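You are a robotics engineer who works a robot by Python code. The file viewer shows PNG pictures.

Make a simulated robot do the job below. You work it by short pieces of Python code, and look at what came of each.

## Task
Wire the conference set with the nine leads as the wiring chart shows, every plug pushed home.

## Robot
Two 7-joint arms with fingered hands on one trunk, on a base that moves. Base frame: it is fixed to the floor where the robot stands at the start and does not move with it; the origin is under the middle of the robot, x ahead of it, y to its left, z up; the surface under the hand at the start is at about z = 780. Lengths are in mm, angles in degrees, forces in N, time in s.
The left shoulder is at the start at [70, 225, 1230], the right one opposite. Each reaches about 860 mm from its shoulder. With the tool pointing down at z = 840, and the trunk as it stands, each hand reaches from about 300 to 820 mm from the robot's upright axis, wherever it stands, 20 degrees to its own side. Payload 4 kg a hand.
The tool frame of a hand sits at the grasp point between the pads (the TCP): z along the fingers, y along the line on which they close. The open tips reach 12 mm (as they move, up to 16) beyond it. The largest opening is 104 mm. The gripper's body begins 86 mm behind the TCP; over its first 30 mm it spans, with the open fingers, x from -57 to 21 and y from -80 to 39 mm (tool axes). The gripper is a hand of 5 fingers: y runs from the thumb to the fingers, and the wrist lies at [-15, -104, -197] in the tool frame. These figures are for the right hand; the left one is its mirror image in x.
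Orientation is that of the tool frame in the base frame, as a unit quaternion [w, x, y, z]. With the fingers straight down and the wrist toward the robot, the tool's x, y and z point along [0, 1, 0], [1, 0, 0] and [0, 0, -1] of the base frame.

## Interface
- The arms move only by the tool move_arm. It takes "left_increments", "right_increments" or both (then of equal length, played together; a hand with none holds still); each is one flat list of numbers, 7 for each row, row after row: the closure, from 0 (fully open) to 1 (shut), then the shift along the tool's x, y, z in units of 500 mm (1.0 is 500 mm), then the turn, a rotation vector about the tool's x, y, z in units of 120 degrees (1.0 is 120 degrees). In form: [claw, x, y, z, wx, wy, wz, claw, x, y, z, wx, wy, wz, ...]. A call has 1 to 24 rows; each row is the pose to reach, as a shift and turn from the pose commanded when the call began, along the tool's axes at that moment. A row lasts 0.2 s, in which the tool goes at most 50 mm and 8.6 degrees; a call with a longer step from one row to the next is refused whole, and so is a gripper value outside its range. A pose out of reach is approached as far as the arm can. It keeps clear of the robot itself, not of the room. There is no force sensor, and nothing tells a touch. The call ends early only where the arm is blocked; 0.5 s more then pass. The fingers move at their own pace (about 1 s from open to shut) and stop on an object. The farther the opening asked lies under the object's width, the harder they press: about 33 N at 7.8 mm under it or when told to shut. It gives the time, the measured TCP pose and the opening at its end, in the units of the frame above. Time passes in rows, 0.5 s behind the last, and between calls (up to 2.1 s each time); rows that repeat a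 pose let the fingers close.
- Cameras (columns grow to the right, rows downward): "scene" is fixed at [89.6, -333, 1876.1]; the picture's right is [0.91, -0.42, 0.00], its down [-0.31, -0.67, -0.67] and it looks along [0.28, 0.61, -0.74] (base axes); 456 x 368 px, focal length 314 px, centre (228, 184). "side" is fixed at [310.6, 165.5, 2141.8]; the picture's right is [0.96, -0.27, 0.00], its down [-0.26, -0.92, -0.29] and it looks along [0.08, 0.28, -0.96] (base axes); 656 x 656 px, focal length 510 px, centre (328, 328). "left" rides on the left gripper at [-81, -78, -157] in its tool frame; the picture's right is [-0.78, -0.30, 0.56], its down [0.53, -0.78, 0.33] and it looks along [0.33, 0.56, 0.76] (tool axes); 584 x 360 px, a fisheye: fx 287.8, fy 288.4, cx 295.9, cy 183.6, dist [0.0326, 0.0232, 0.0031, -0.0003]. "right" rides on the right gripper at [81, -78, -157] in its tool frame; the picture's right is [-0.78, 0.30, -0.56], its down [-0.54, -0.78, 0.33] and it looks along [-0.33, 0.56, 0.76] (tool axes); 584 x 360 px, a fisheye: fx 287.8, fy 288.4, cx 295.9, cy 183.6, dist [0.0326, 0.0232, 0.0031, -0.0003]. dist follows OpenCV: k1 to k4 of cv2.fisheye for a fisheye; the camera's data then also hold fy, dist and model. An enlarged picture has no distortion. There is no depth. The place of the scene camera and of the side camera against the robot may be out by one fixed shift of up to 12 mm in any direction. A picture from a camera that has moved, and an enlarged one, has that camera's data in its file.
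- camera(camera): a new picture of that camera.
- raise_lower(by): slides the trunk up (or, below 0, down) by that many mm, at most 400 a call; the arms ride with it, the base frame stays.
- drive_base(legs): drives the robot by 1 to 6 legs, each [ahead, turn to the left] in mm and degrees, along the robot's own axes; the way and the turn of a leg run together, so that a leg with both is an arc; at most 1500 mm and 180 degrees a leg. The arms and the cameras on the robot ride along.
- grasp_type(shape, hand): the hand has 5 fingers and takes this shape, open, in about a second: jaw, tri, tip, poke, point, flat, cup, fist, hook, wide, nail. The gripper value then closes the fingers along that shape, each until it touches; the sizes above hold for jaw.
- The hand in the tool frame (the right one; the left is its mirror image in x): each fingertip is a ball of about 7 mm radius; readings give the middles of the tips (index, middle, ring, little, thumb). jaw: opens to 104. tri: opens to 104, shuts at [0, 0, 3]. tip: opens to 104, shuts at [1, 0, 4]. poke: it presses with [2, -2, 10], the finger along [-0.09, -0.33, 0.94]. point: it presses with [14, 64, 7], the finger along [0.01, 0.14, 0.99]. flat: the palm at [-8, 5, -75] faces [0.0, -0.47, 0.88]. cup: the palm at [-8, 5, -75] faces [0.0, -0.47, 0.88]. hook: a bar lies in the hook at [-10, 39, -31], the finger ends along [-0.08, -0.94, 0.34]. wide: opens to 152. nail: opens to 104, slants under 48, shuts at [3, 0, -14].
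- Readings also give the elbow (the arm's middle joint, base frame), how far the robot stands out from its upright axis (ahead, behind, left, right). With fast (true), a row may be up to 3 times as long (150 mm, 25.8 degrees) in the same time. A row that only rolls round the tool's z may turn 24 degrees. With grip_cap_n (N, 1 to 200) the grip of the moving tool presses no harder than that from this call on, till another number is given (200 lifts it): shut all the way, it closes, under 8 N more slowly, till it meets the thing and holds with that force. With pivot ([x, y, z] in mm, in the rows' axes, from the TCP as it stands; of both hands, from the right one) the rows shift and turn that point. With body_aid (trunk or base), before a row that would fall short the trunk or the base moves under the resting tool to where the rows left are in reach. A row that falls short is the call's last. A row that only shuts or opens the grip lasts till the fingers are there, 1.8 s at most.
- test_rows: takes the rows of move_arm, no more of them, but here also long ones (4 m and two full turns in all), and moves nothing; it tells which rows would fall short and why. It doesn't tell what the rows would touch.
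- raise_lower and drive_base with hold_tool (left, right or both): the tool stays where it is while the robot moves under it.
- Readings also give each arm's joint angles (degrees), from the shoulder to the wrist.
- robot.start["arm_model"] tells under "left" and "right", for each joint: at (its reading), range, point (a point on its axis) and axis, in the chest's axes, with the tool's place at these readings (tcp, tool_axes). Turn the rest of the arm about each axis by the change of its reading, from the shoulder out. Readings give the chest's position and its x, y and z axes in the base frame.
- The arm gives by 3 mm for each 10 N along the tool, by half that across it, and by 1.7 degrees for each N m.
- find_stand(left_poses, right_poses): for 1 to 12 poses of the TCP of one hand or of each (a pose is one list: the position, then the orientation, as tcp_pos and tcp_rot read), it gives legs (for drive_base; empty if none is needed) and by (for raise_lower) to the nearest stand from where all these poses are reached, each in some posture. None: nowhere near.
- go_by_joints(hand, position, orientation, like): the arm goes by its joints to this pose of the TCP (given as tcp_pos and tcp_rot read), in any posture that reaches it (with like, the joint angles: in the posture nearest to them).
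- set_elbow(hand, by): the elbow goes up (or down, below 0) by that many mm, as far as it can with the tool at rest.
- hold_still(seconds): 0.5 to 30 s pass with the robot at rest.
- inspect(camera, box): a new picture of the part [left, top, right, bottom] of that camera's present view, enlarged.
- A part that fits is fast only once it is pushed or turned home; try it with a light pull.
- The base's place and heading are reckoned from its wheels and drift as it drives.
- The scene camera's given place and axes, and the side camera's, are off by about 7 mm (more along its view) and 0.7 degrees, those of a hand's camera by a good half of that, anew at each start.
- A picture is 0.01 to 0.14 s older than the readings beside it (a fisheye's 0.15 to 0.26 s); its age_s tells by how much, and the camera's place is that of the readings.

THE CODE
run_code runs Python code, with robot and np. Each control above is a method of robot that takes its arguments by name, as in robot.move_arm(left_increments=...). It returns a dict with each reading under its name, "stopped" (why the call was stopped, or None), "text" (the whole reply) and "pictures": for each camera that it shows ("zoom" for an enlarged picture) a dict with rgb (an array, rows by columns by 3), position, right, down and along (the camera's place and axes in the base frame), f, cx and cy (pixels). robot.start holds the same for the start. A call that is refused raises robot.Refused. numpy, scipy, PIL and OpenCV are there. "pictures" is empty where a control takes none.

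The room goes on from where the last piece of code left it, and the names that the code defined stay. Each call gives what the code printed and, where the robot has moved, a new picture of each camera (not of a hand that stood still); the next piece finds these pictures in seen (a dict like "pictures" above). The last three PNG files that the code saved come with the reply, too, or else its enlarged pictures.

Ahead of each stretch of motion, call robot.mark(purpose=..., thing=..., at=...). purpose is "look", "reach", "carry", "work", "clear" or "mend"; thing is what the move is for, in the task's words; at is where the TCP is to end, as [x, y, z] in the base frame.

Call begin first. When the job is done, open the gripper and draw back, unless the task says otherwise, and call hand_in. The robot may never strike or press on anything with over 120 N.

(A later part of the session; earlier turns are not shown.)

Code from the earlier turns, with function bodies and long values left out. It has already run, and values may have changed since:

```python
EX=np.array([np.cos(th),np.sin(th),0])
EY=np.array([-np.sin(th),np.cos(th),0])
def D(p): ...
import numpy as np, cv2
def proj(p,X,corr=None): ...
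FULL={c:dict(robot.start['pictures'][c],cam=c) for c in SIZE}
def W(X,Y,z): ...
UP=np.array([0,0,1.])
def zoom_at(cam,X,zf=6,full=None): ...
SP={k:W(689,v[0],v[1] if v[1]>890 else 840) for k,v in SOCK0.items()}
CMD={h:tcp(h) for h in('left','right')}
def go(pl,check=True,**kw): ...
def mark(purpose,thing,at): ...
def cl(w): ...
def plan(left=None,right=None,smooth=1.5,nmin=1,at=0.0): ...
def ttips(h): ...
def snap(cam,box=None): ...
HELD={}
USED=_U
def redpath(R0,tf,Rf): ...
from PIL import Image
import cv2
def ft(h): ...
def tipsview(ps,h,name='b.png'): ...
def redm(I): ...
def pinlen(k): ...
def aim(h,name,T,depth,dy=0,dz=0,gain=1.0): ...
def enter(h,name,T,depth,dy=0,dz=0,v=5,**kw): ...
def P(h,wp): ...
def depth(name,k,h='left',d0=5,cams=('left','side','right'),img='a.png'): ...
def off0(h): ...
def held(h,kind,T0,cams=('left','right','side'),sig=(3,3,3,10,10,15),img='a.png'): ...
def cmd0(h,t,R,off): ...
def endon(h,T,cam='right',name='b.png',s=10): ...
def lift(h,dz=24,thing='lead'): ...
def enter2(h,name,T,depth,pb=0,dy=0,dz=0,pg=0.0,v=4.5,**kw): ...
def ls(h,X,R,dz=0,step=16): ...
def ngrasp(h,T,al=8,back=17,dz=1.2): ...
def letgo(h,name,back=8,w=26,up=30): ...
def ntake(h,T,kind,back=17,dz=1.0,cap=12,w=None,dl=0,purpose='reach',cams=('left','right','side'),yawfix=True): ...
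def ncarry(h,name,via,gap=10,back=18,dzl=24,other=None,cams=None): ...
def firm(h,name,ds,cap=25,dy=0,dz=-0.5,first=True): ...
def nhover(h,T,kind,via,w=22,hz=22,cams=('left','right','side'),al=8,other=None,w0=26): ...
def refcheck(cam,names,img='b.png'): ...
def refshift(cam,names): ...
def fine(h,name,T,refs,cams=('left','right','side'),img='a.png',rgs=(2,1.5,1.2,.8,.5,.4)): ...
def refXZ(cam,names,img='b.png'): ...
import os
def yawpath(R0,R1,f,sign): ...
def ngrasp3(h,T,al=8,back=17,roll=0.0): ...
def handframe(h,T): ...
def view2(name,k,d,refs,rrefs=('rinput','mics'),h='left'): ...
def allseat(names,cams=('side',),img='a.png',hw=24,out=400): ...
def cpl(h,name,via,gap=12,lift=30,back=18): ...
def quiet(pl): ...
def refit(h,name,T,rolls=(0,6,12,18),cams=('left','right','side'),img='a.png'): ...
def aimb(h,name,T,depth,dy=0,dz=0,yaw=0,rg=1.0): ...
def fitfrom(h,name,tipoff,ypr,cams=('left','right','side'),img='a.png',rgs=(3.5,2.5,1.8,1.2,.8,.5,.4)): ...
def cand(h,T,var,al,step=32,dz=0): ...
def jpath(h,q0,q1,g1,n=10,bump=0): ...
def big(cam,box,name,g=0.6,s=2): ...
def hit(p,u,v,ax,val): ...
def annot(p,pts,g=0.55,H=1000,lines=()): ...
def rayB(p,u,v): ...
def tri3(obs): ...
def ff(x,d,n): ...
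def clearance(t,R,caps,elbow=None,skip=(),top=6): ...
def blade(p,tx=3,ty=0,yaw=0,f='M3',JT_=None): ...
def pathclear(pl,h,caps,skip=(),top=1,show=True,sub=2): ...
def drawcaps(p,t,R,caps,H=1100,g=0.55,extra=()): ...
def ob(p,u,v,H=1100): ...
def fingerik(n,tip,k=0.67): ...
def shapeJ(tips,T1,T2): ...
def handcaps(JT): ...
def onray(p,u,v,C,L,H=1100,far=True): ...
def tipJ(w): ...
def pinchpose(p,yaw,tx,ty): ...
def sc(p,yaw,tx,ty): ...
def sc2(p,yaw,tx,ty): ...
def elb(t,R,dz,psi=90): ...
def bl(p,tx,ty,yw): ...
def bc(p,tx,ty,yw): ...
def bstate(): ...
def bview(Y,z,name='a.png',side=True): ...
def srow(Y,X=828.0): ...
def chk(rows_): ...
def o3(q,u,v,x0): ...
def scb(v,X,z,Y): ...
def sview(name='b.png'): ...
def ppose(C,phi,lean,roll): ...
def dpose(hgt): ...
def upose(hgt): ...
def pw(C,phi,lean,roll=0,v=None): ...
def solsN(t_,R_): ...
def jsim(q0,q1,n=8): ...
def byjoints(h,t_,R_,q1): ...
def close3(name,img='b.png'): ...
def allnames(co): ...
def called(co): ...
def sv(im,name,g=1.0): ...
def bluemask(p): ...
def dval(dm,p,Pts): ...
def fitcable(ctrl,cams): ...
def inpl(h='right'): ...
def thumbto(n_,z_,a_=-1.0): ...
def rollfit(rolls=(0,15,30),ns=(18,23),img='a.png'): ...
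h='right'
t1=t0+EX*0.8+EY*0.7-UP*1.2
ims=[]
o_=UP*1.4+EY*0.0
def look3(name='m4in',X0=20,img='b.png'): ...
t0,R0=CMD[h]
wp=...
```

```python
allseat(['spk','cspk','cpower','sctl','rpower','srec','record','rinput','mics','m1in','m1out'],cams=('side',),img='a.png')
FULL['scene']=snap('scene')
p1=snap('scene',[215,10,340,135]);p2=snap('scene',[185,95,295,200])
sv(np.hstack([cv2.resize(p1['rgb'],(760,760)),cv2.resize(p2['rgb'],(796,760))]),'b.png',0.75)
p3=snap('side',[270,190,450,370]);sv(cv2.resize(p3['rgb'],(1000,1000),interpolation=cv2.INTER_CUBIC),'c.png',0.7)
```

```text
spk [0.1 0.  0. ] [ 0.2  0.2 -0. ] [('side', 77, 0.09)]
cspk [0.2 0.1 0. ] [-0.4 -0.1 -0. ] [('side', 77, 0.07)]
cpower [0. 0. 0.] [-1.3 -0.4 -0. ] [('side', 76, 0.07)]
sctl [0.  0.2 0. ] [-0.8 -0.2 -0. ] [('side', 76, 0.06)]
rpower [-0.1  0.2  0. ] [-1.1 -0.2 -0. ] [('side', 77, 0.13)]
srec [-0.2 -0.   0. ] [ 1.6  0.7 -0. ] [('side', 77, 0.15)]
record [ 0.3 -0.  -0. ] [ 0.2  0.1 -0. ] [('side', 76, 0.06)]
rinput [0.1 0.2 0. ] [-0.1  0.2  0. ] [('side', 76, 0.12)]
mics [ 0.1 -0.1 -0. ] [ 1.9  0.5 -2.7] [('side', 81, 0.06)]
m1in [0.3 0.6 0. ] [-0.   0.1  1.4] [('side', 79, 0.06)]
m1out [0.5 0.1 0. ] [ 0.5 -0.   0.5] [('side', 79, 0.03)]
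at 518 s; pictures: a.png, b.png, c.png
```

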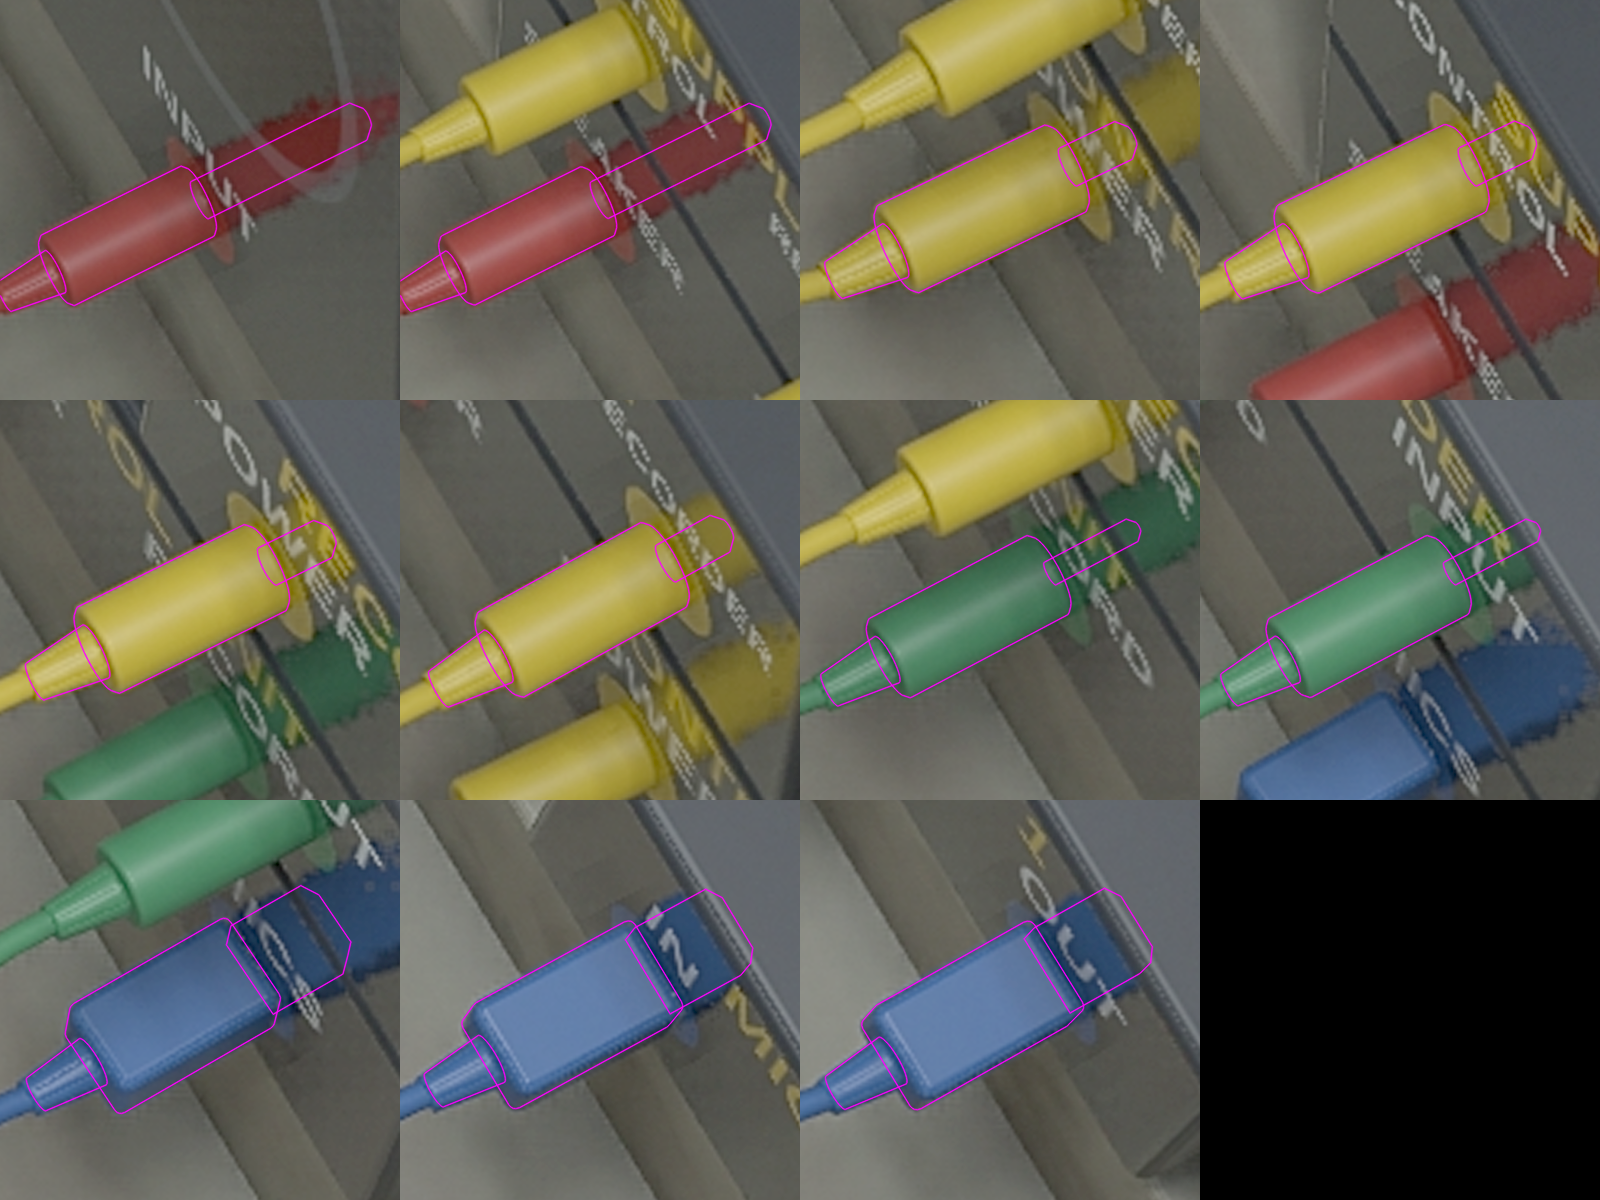

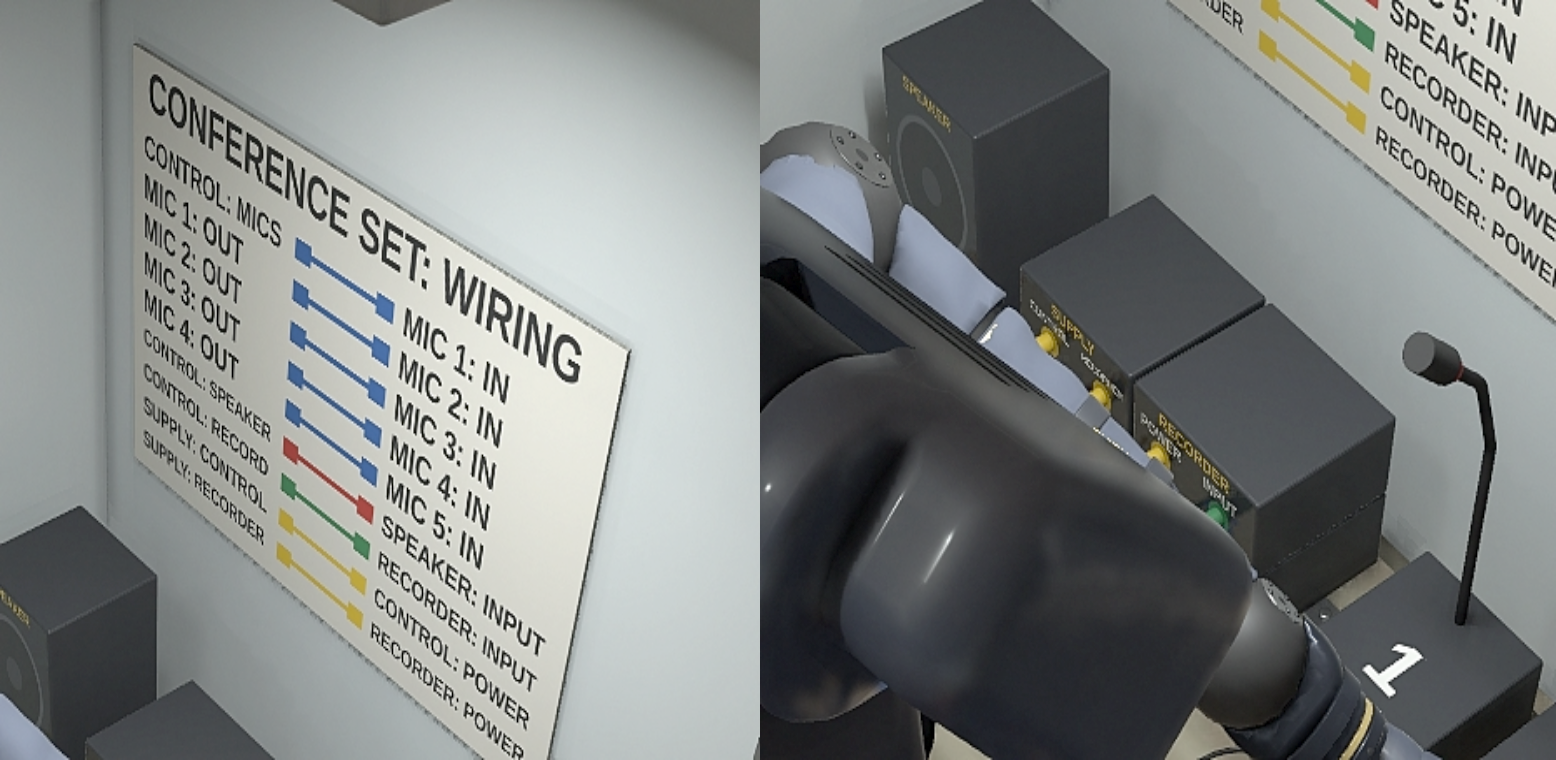

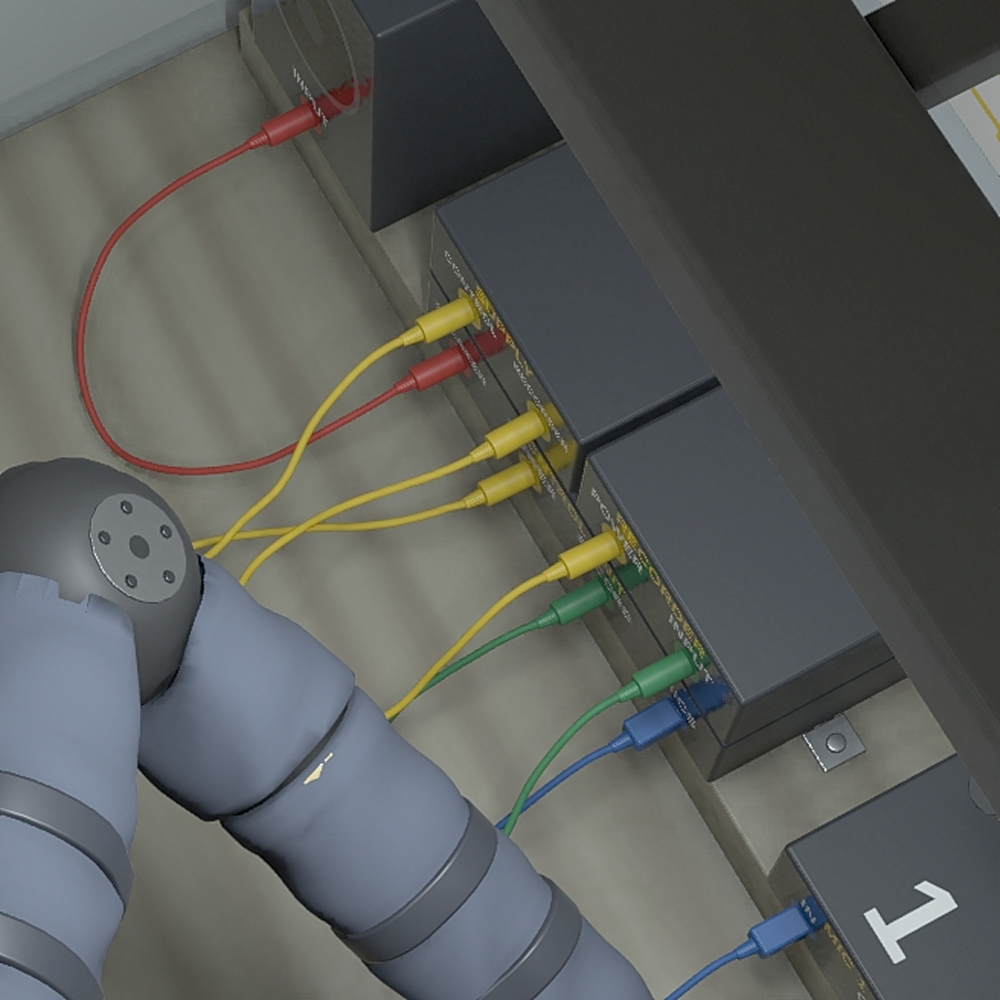

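```python
tl,Rl=CMD['left'];tr,Rr=CMD['right']
wl=[(W(590,60,932),Rl,cl(50)),(W(525,70,950),Rl,0.0,30)]
wr=[(W(580,-172,928),Rr,cl(50)),(W(510,-205,960),Rr,0.0,30)]
pl=plan(left=wl,right=wr);ok_=quiet(pl);print(ok_,len(pl['left'][0]),np.round(pl['left'][1],2))
if ok_[0]:
    mark('clear','conference set',wr[-1][0])
    go(pl)
    for c in ('side','scene','left','right'): FULL[c]=snap(c)
    allseat(['spk','cspk','cpower','sctl','rpower','srec','record','rinput','mics','m1in','m1out','m2in','m2out','m3in','m3out','m4in','m4out','m5in'],cams=('side',),img='t2.png');os.remove('t2.png')
    p3=snap('side',[260,190,470,400]);p4=snap('side',[370,360,630,620])
    sv(np.hstack([cv2.resize(p['rgb'],(850,850),interpolation=cv2.INTER_CUBIC) for p in (p3,p4)]),'a.png',0.7)
    print(ft('left'),ft('right'))
```

```text
(True, '') 6 [0. 0. 0. 0. 0. 0.]
left tcp [524.9  68.9 951.6] off cmd [-0.08, -1.06, 1.6] 0.27 deg w 91.3 q [44, 78, -90, 134, -4, -17, 4] elb [ 353  478 1233] chest z 1296.5 t 519.6
right tcp [ 511.2 -205.4  959.8] off cmd [1.19, -0.38, -0.2] 0.15 deg w 98.0 q [72, 58, -119, 126, -43, -21, 37] elb [ 235 -566 1228] chest z 1296.5 t 519.6
spk [ 0.1 -0.   0. ] [ 0.2  0.2 -0. ] [('side', 77, 0.09)]
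cspk [0.2 0.1 0. ] [-0.4 -0.1 -0. ] [('side', 77, 0.07)]
cpower [-0.   0.1  0. ] [-1.4 -0.3 -0. ] [('side', 76, 0.07)]
sctl [0.  0.1 0. ] [-0.8 -0.1 -0. ] [('side', 76, 0.07)]
rpower [-0.3  0.2  0. ] [-1.1 -0.2 -0. ] [('side', 77, 0.14)]
srec [-0.3 -0.1  0. ] [ 1.5  0.7 -0. ] [('side', 77, 0.15)]
record [ 0.3 -0.  -0. ] [ 0.2  0.1 -0. ] [('side', 76, 0.06)]
rinput [0.  0.1 0. ] [-0.1  0.2  0. ] [('side', 76, 0.13)]
mics [ 0.1 -0.1 -0. ] [ 1.9  0.4 -2.9] [('side', 81, 0.06)]
m1in [0.3 0.6 0. ] [-0.1  0.   1.1] [('side', 80, 0.06)]
m1out [0.4 0.1 0. ] [0.4 0.  0.1] [('side', 80, 0.03)]
m2in [0.3 0.1 0. ] [-0.1 -0.1 -2.5] [('side', 79, 0.04)]
m2out [ 0.1 -0.   0. ] [ 1.8 -0.2  1.8] [('side', 82, 0.02)]
m3in [0.4 0.  0. ] [-0.6 -0.2  3.1] [('side', 80, 0.03)]
m3out [-0.  -0.1  0. ] [ 2.6 -0.5  2.2] [('side', 83, 0.02)]
m4in [0.5 0.1 0. ] [-0.1 -0.   4.1] [('side', 83, 0.1)]
m4out [ 0.1  0.3 -0. ] [-2.3  0.2  3.2] [('side', 83, 0.08)]
m5in [ 0.4  0.2 -0. ] [-0.2 -0.2  1.9] [('side', 84, 0.04)]
(array([ 0.3, 58. ,  1.6]), array([ -0.5, -59.7,   0.7]), 117.7, 91.3) (array([-0.2, 59. ,  1.8]), array([ -0.3, -58.7,   0.9]), 117.7, 98.0)
at 525 s; pictures: scene, right, left, side, a.png
```

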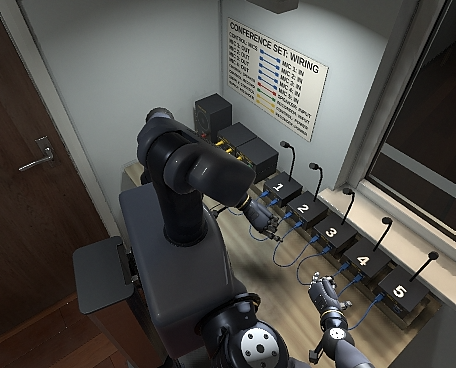

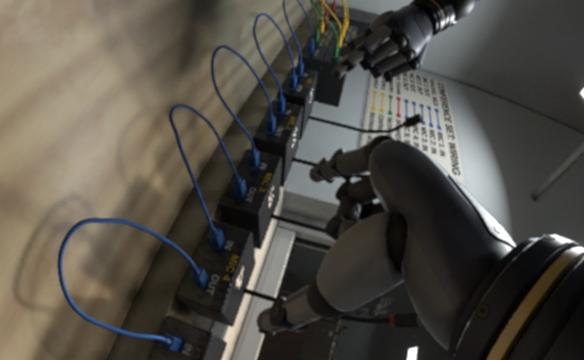

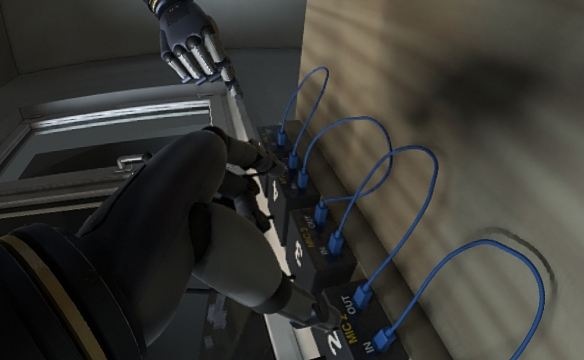

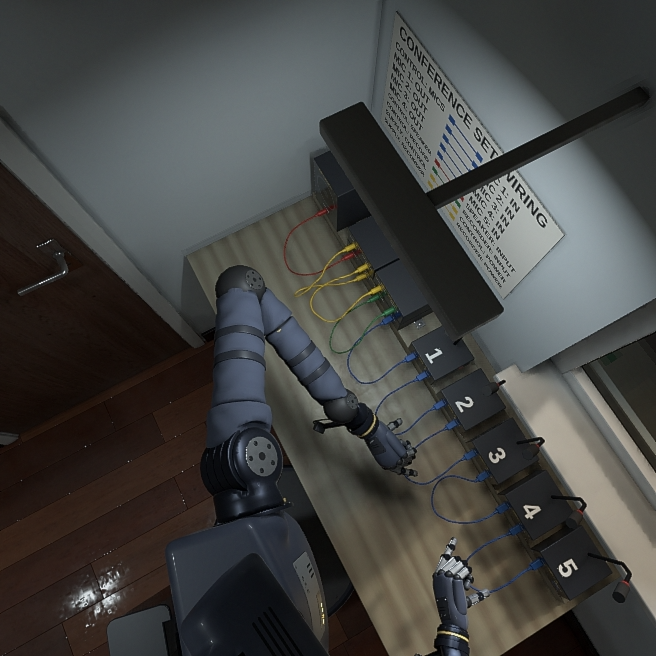

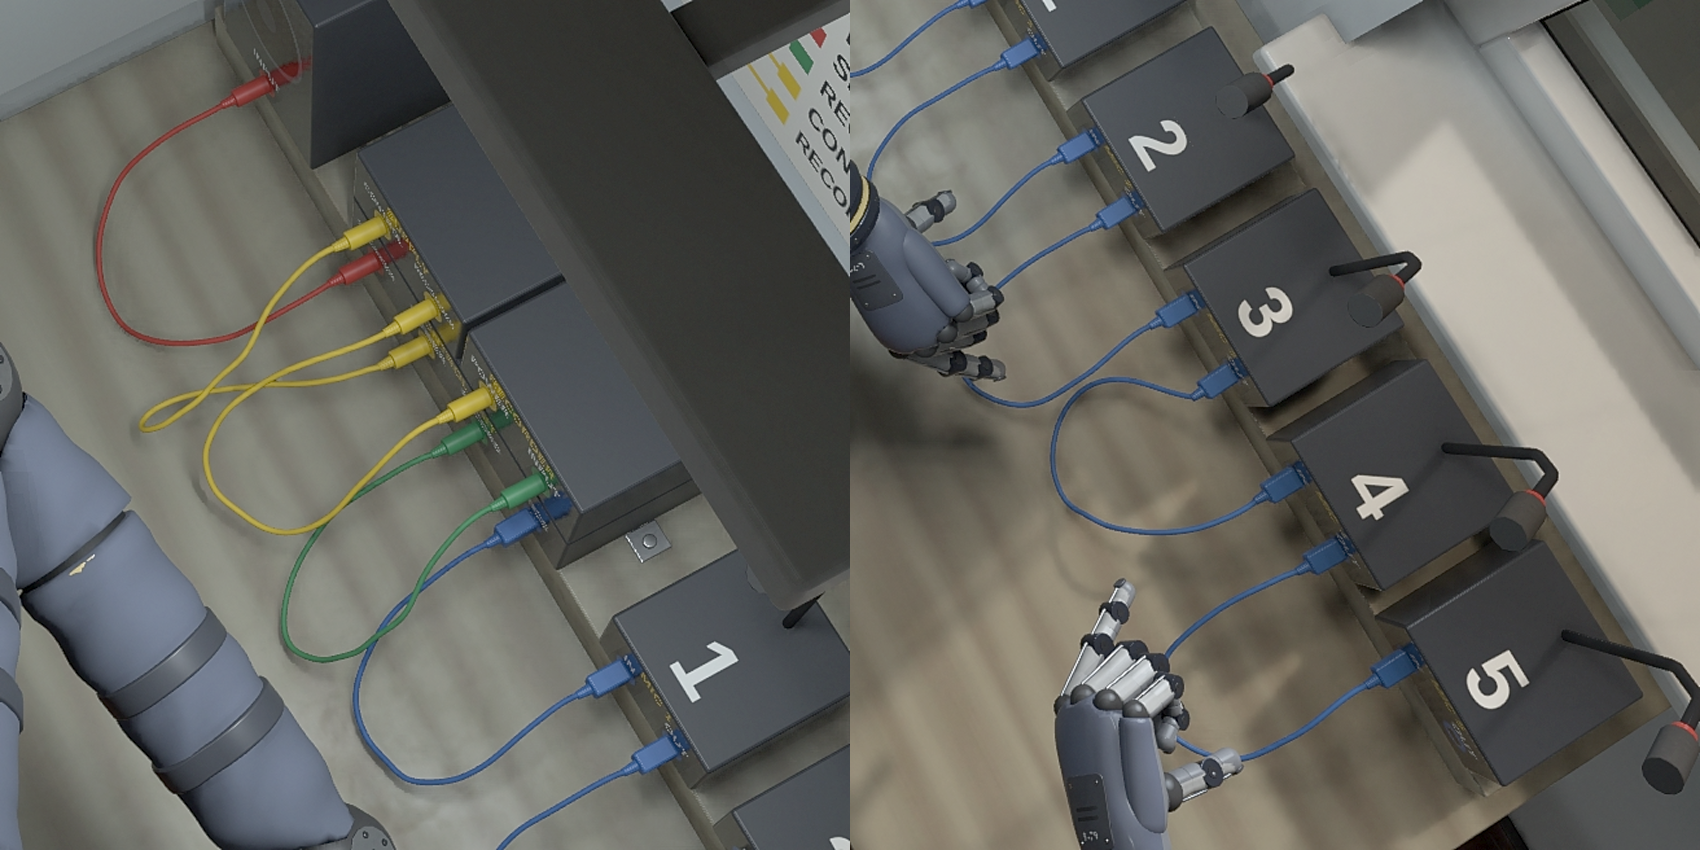

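Request:
hand_in()

```text
Handed in.
```

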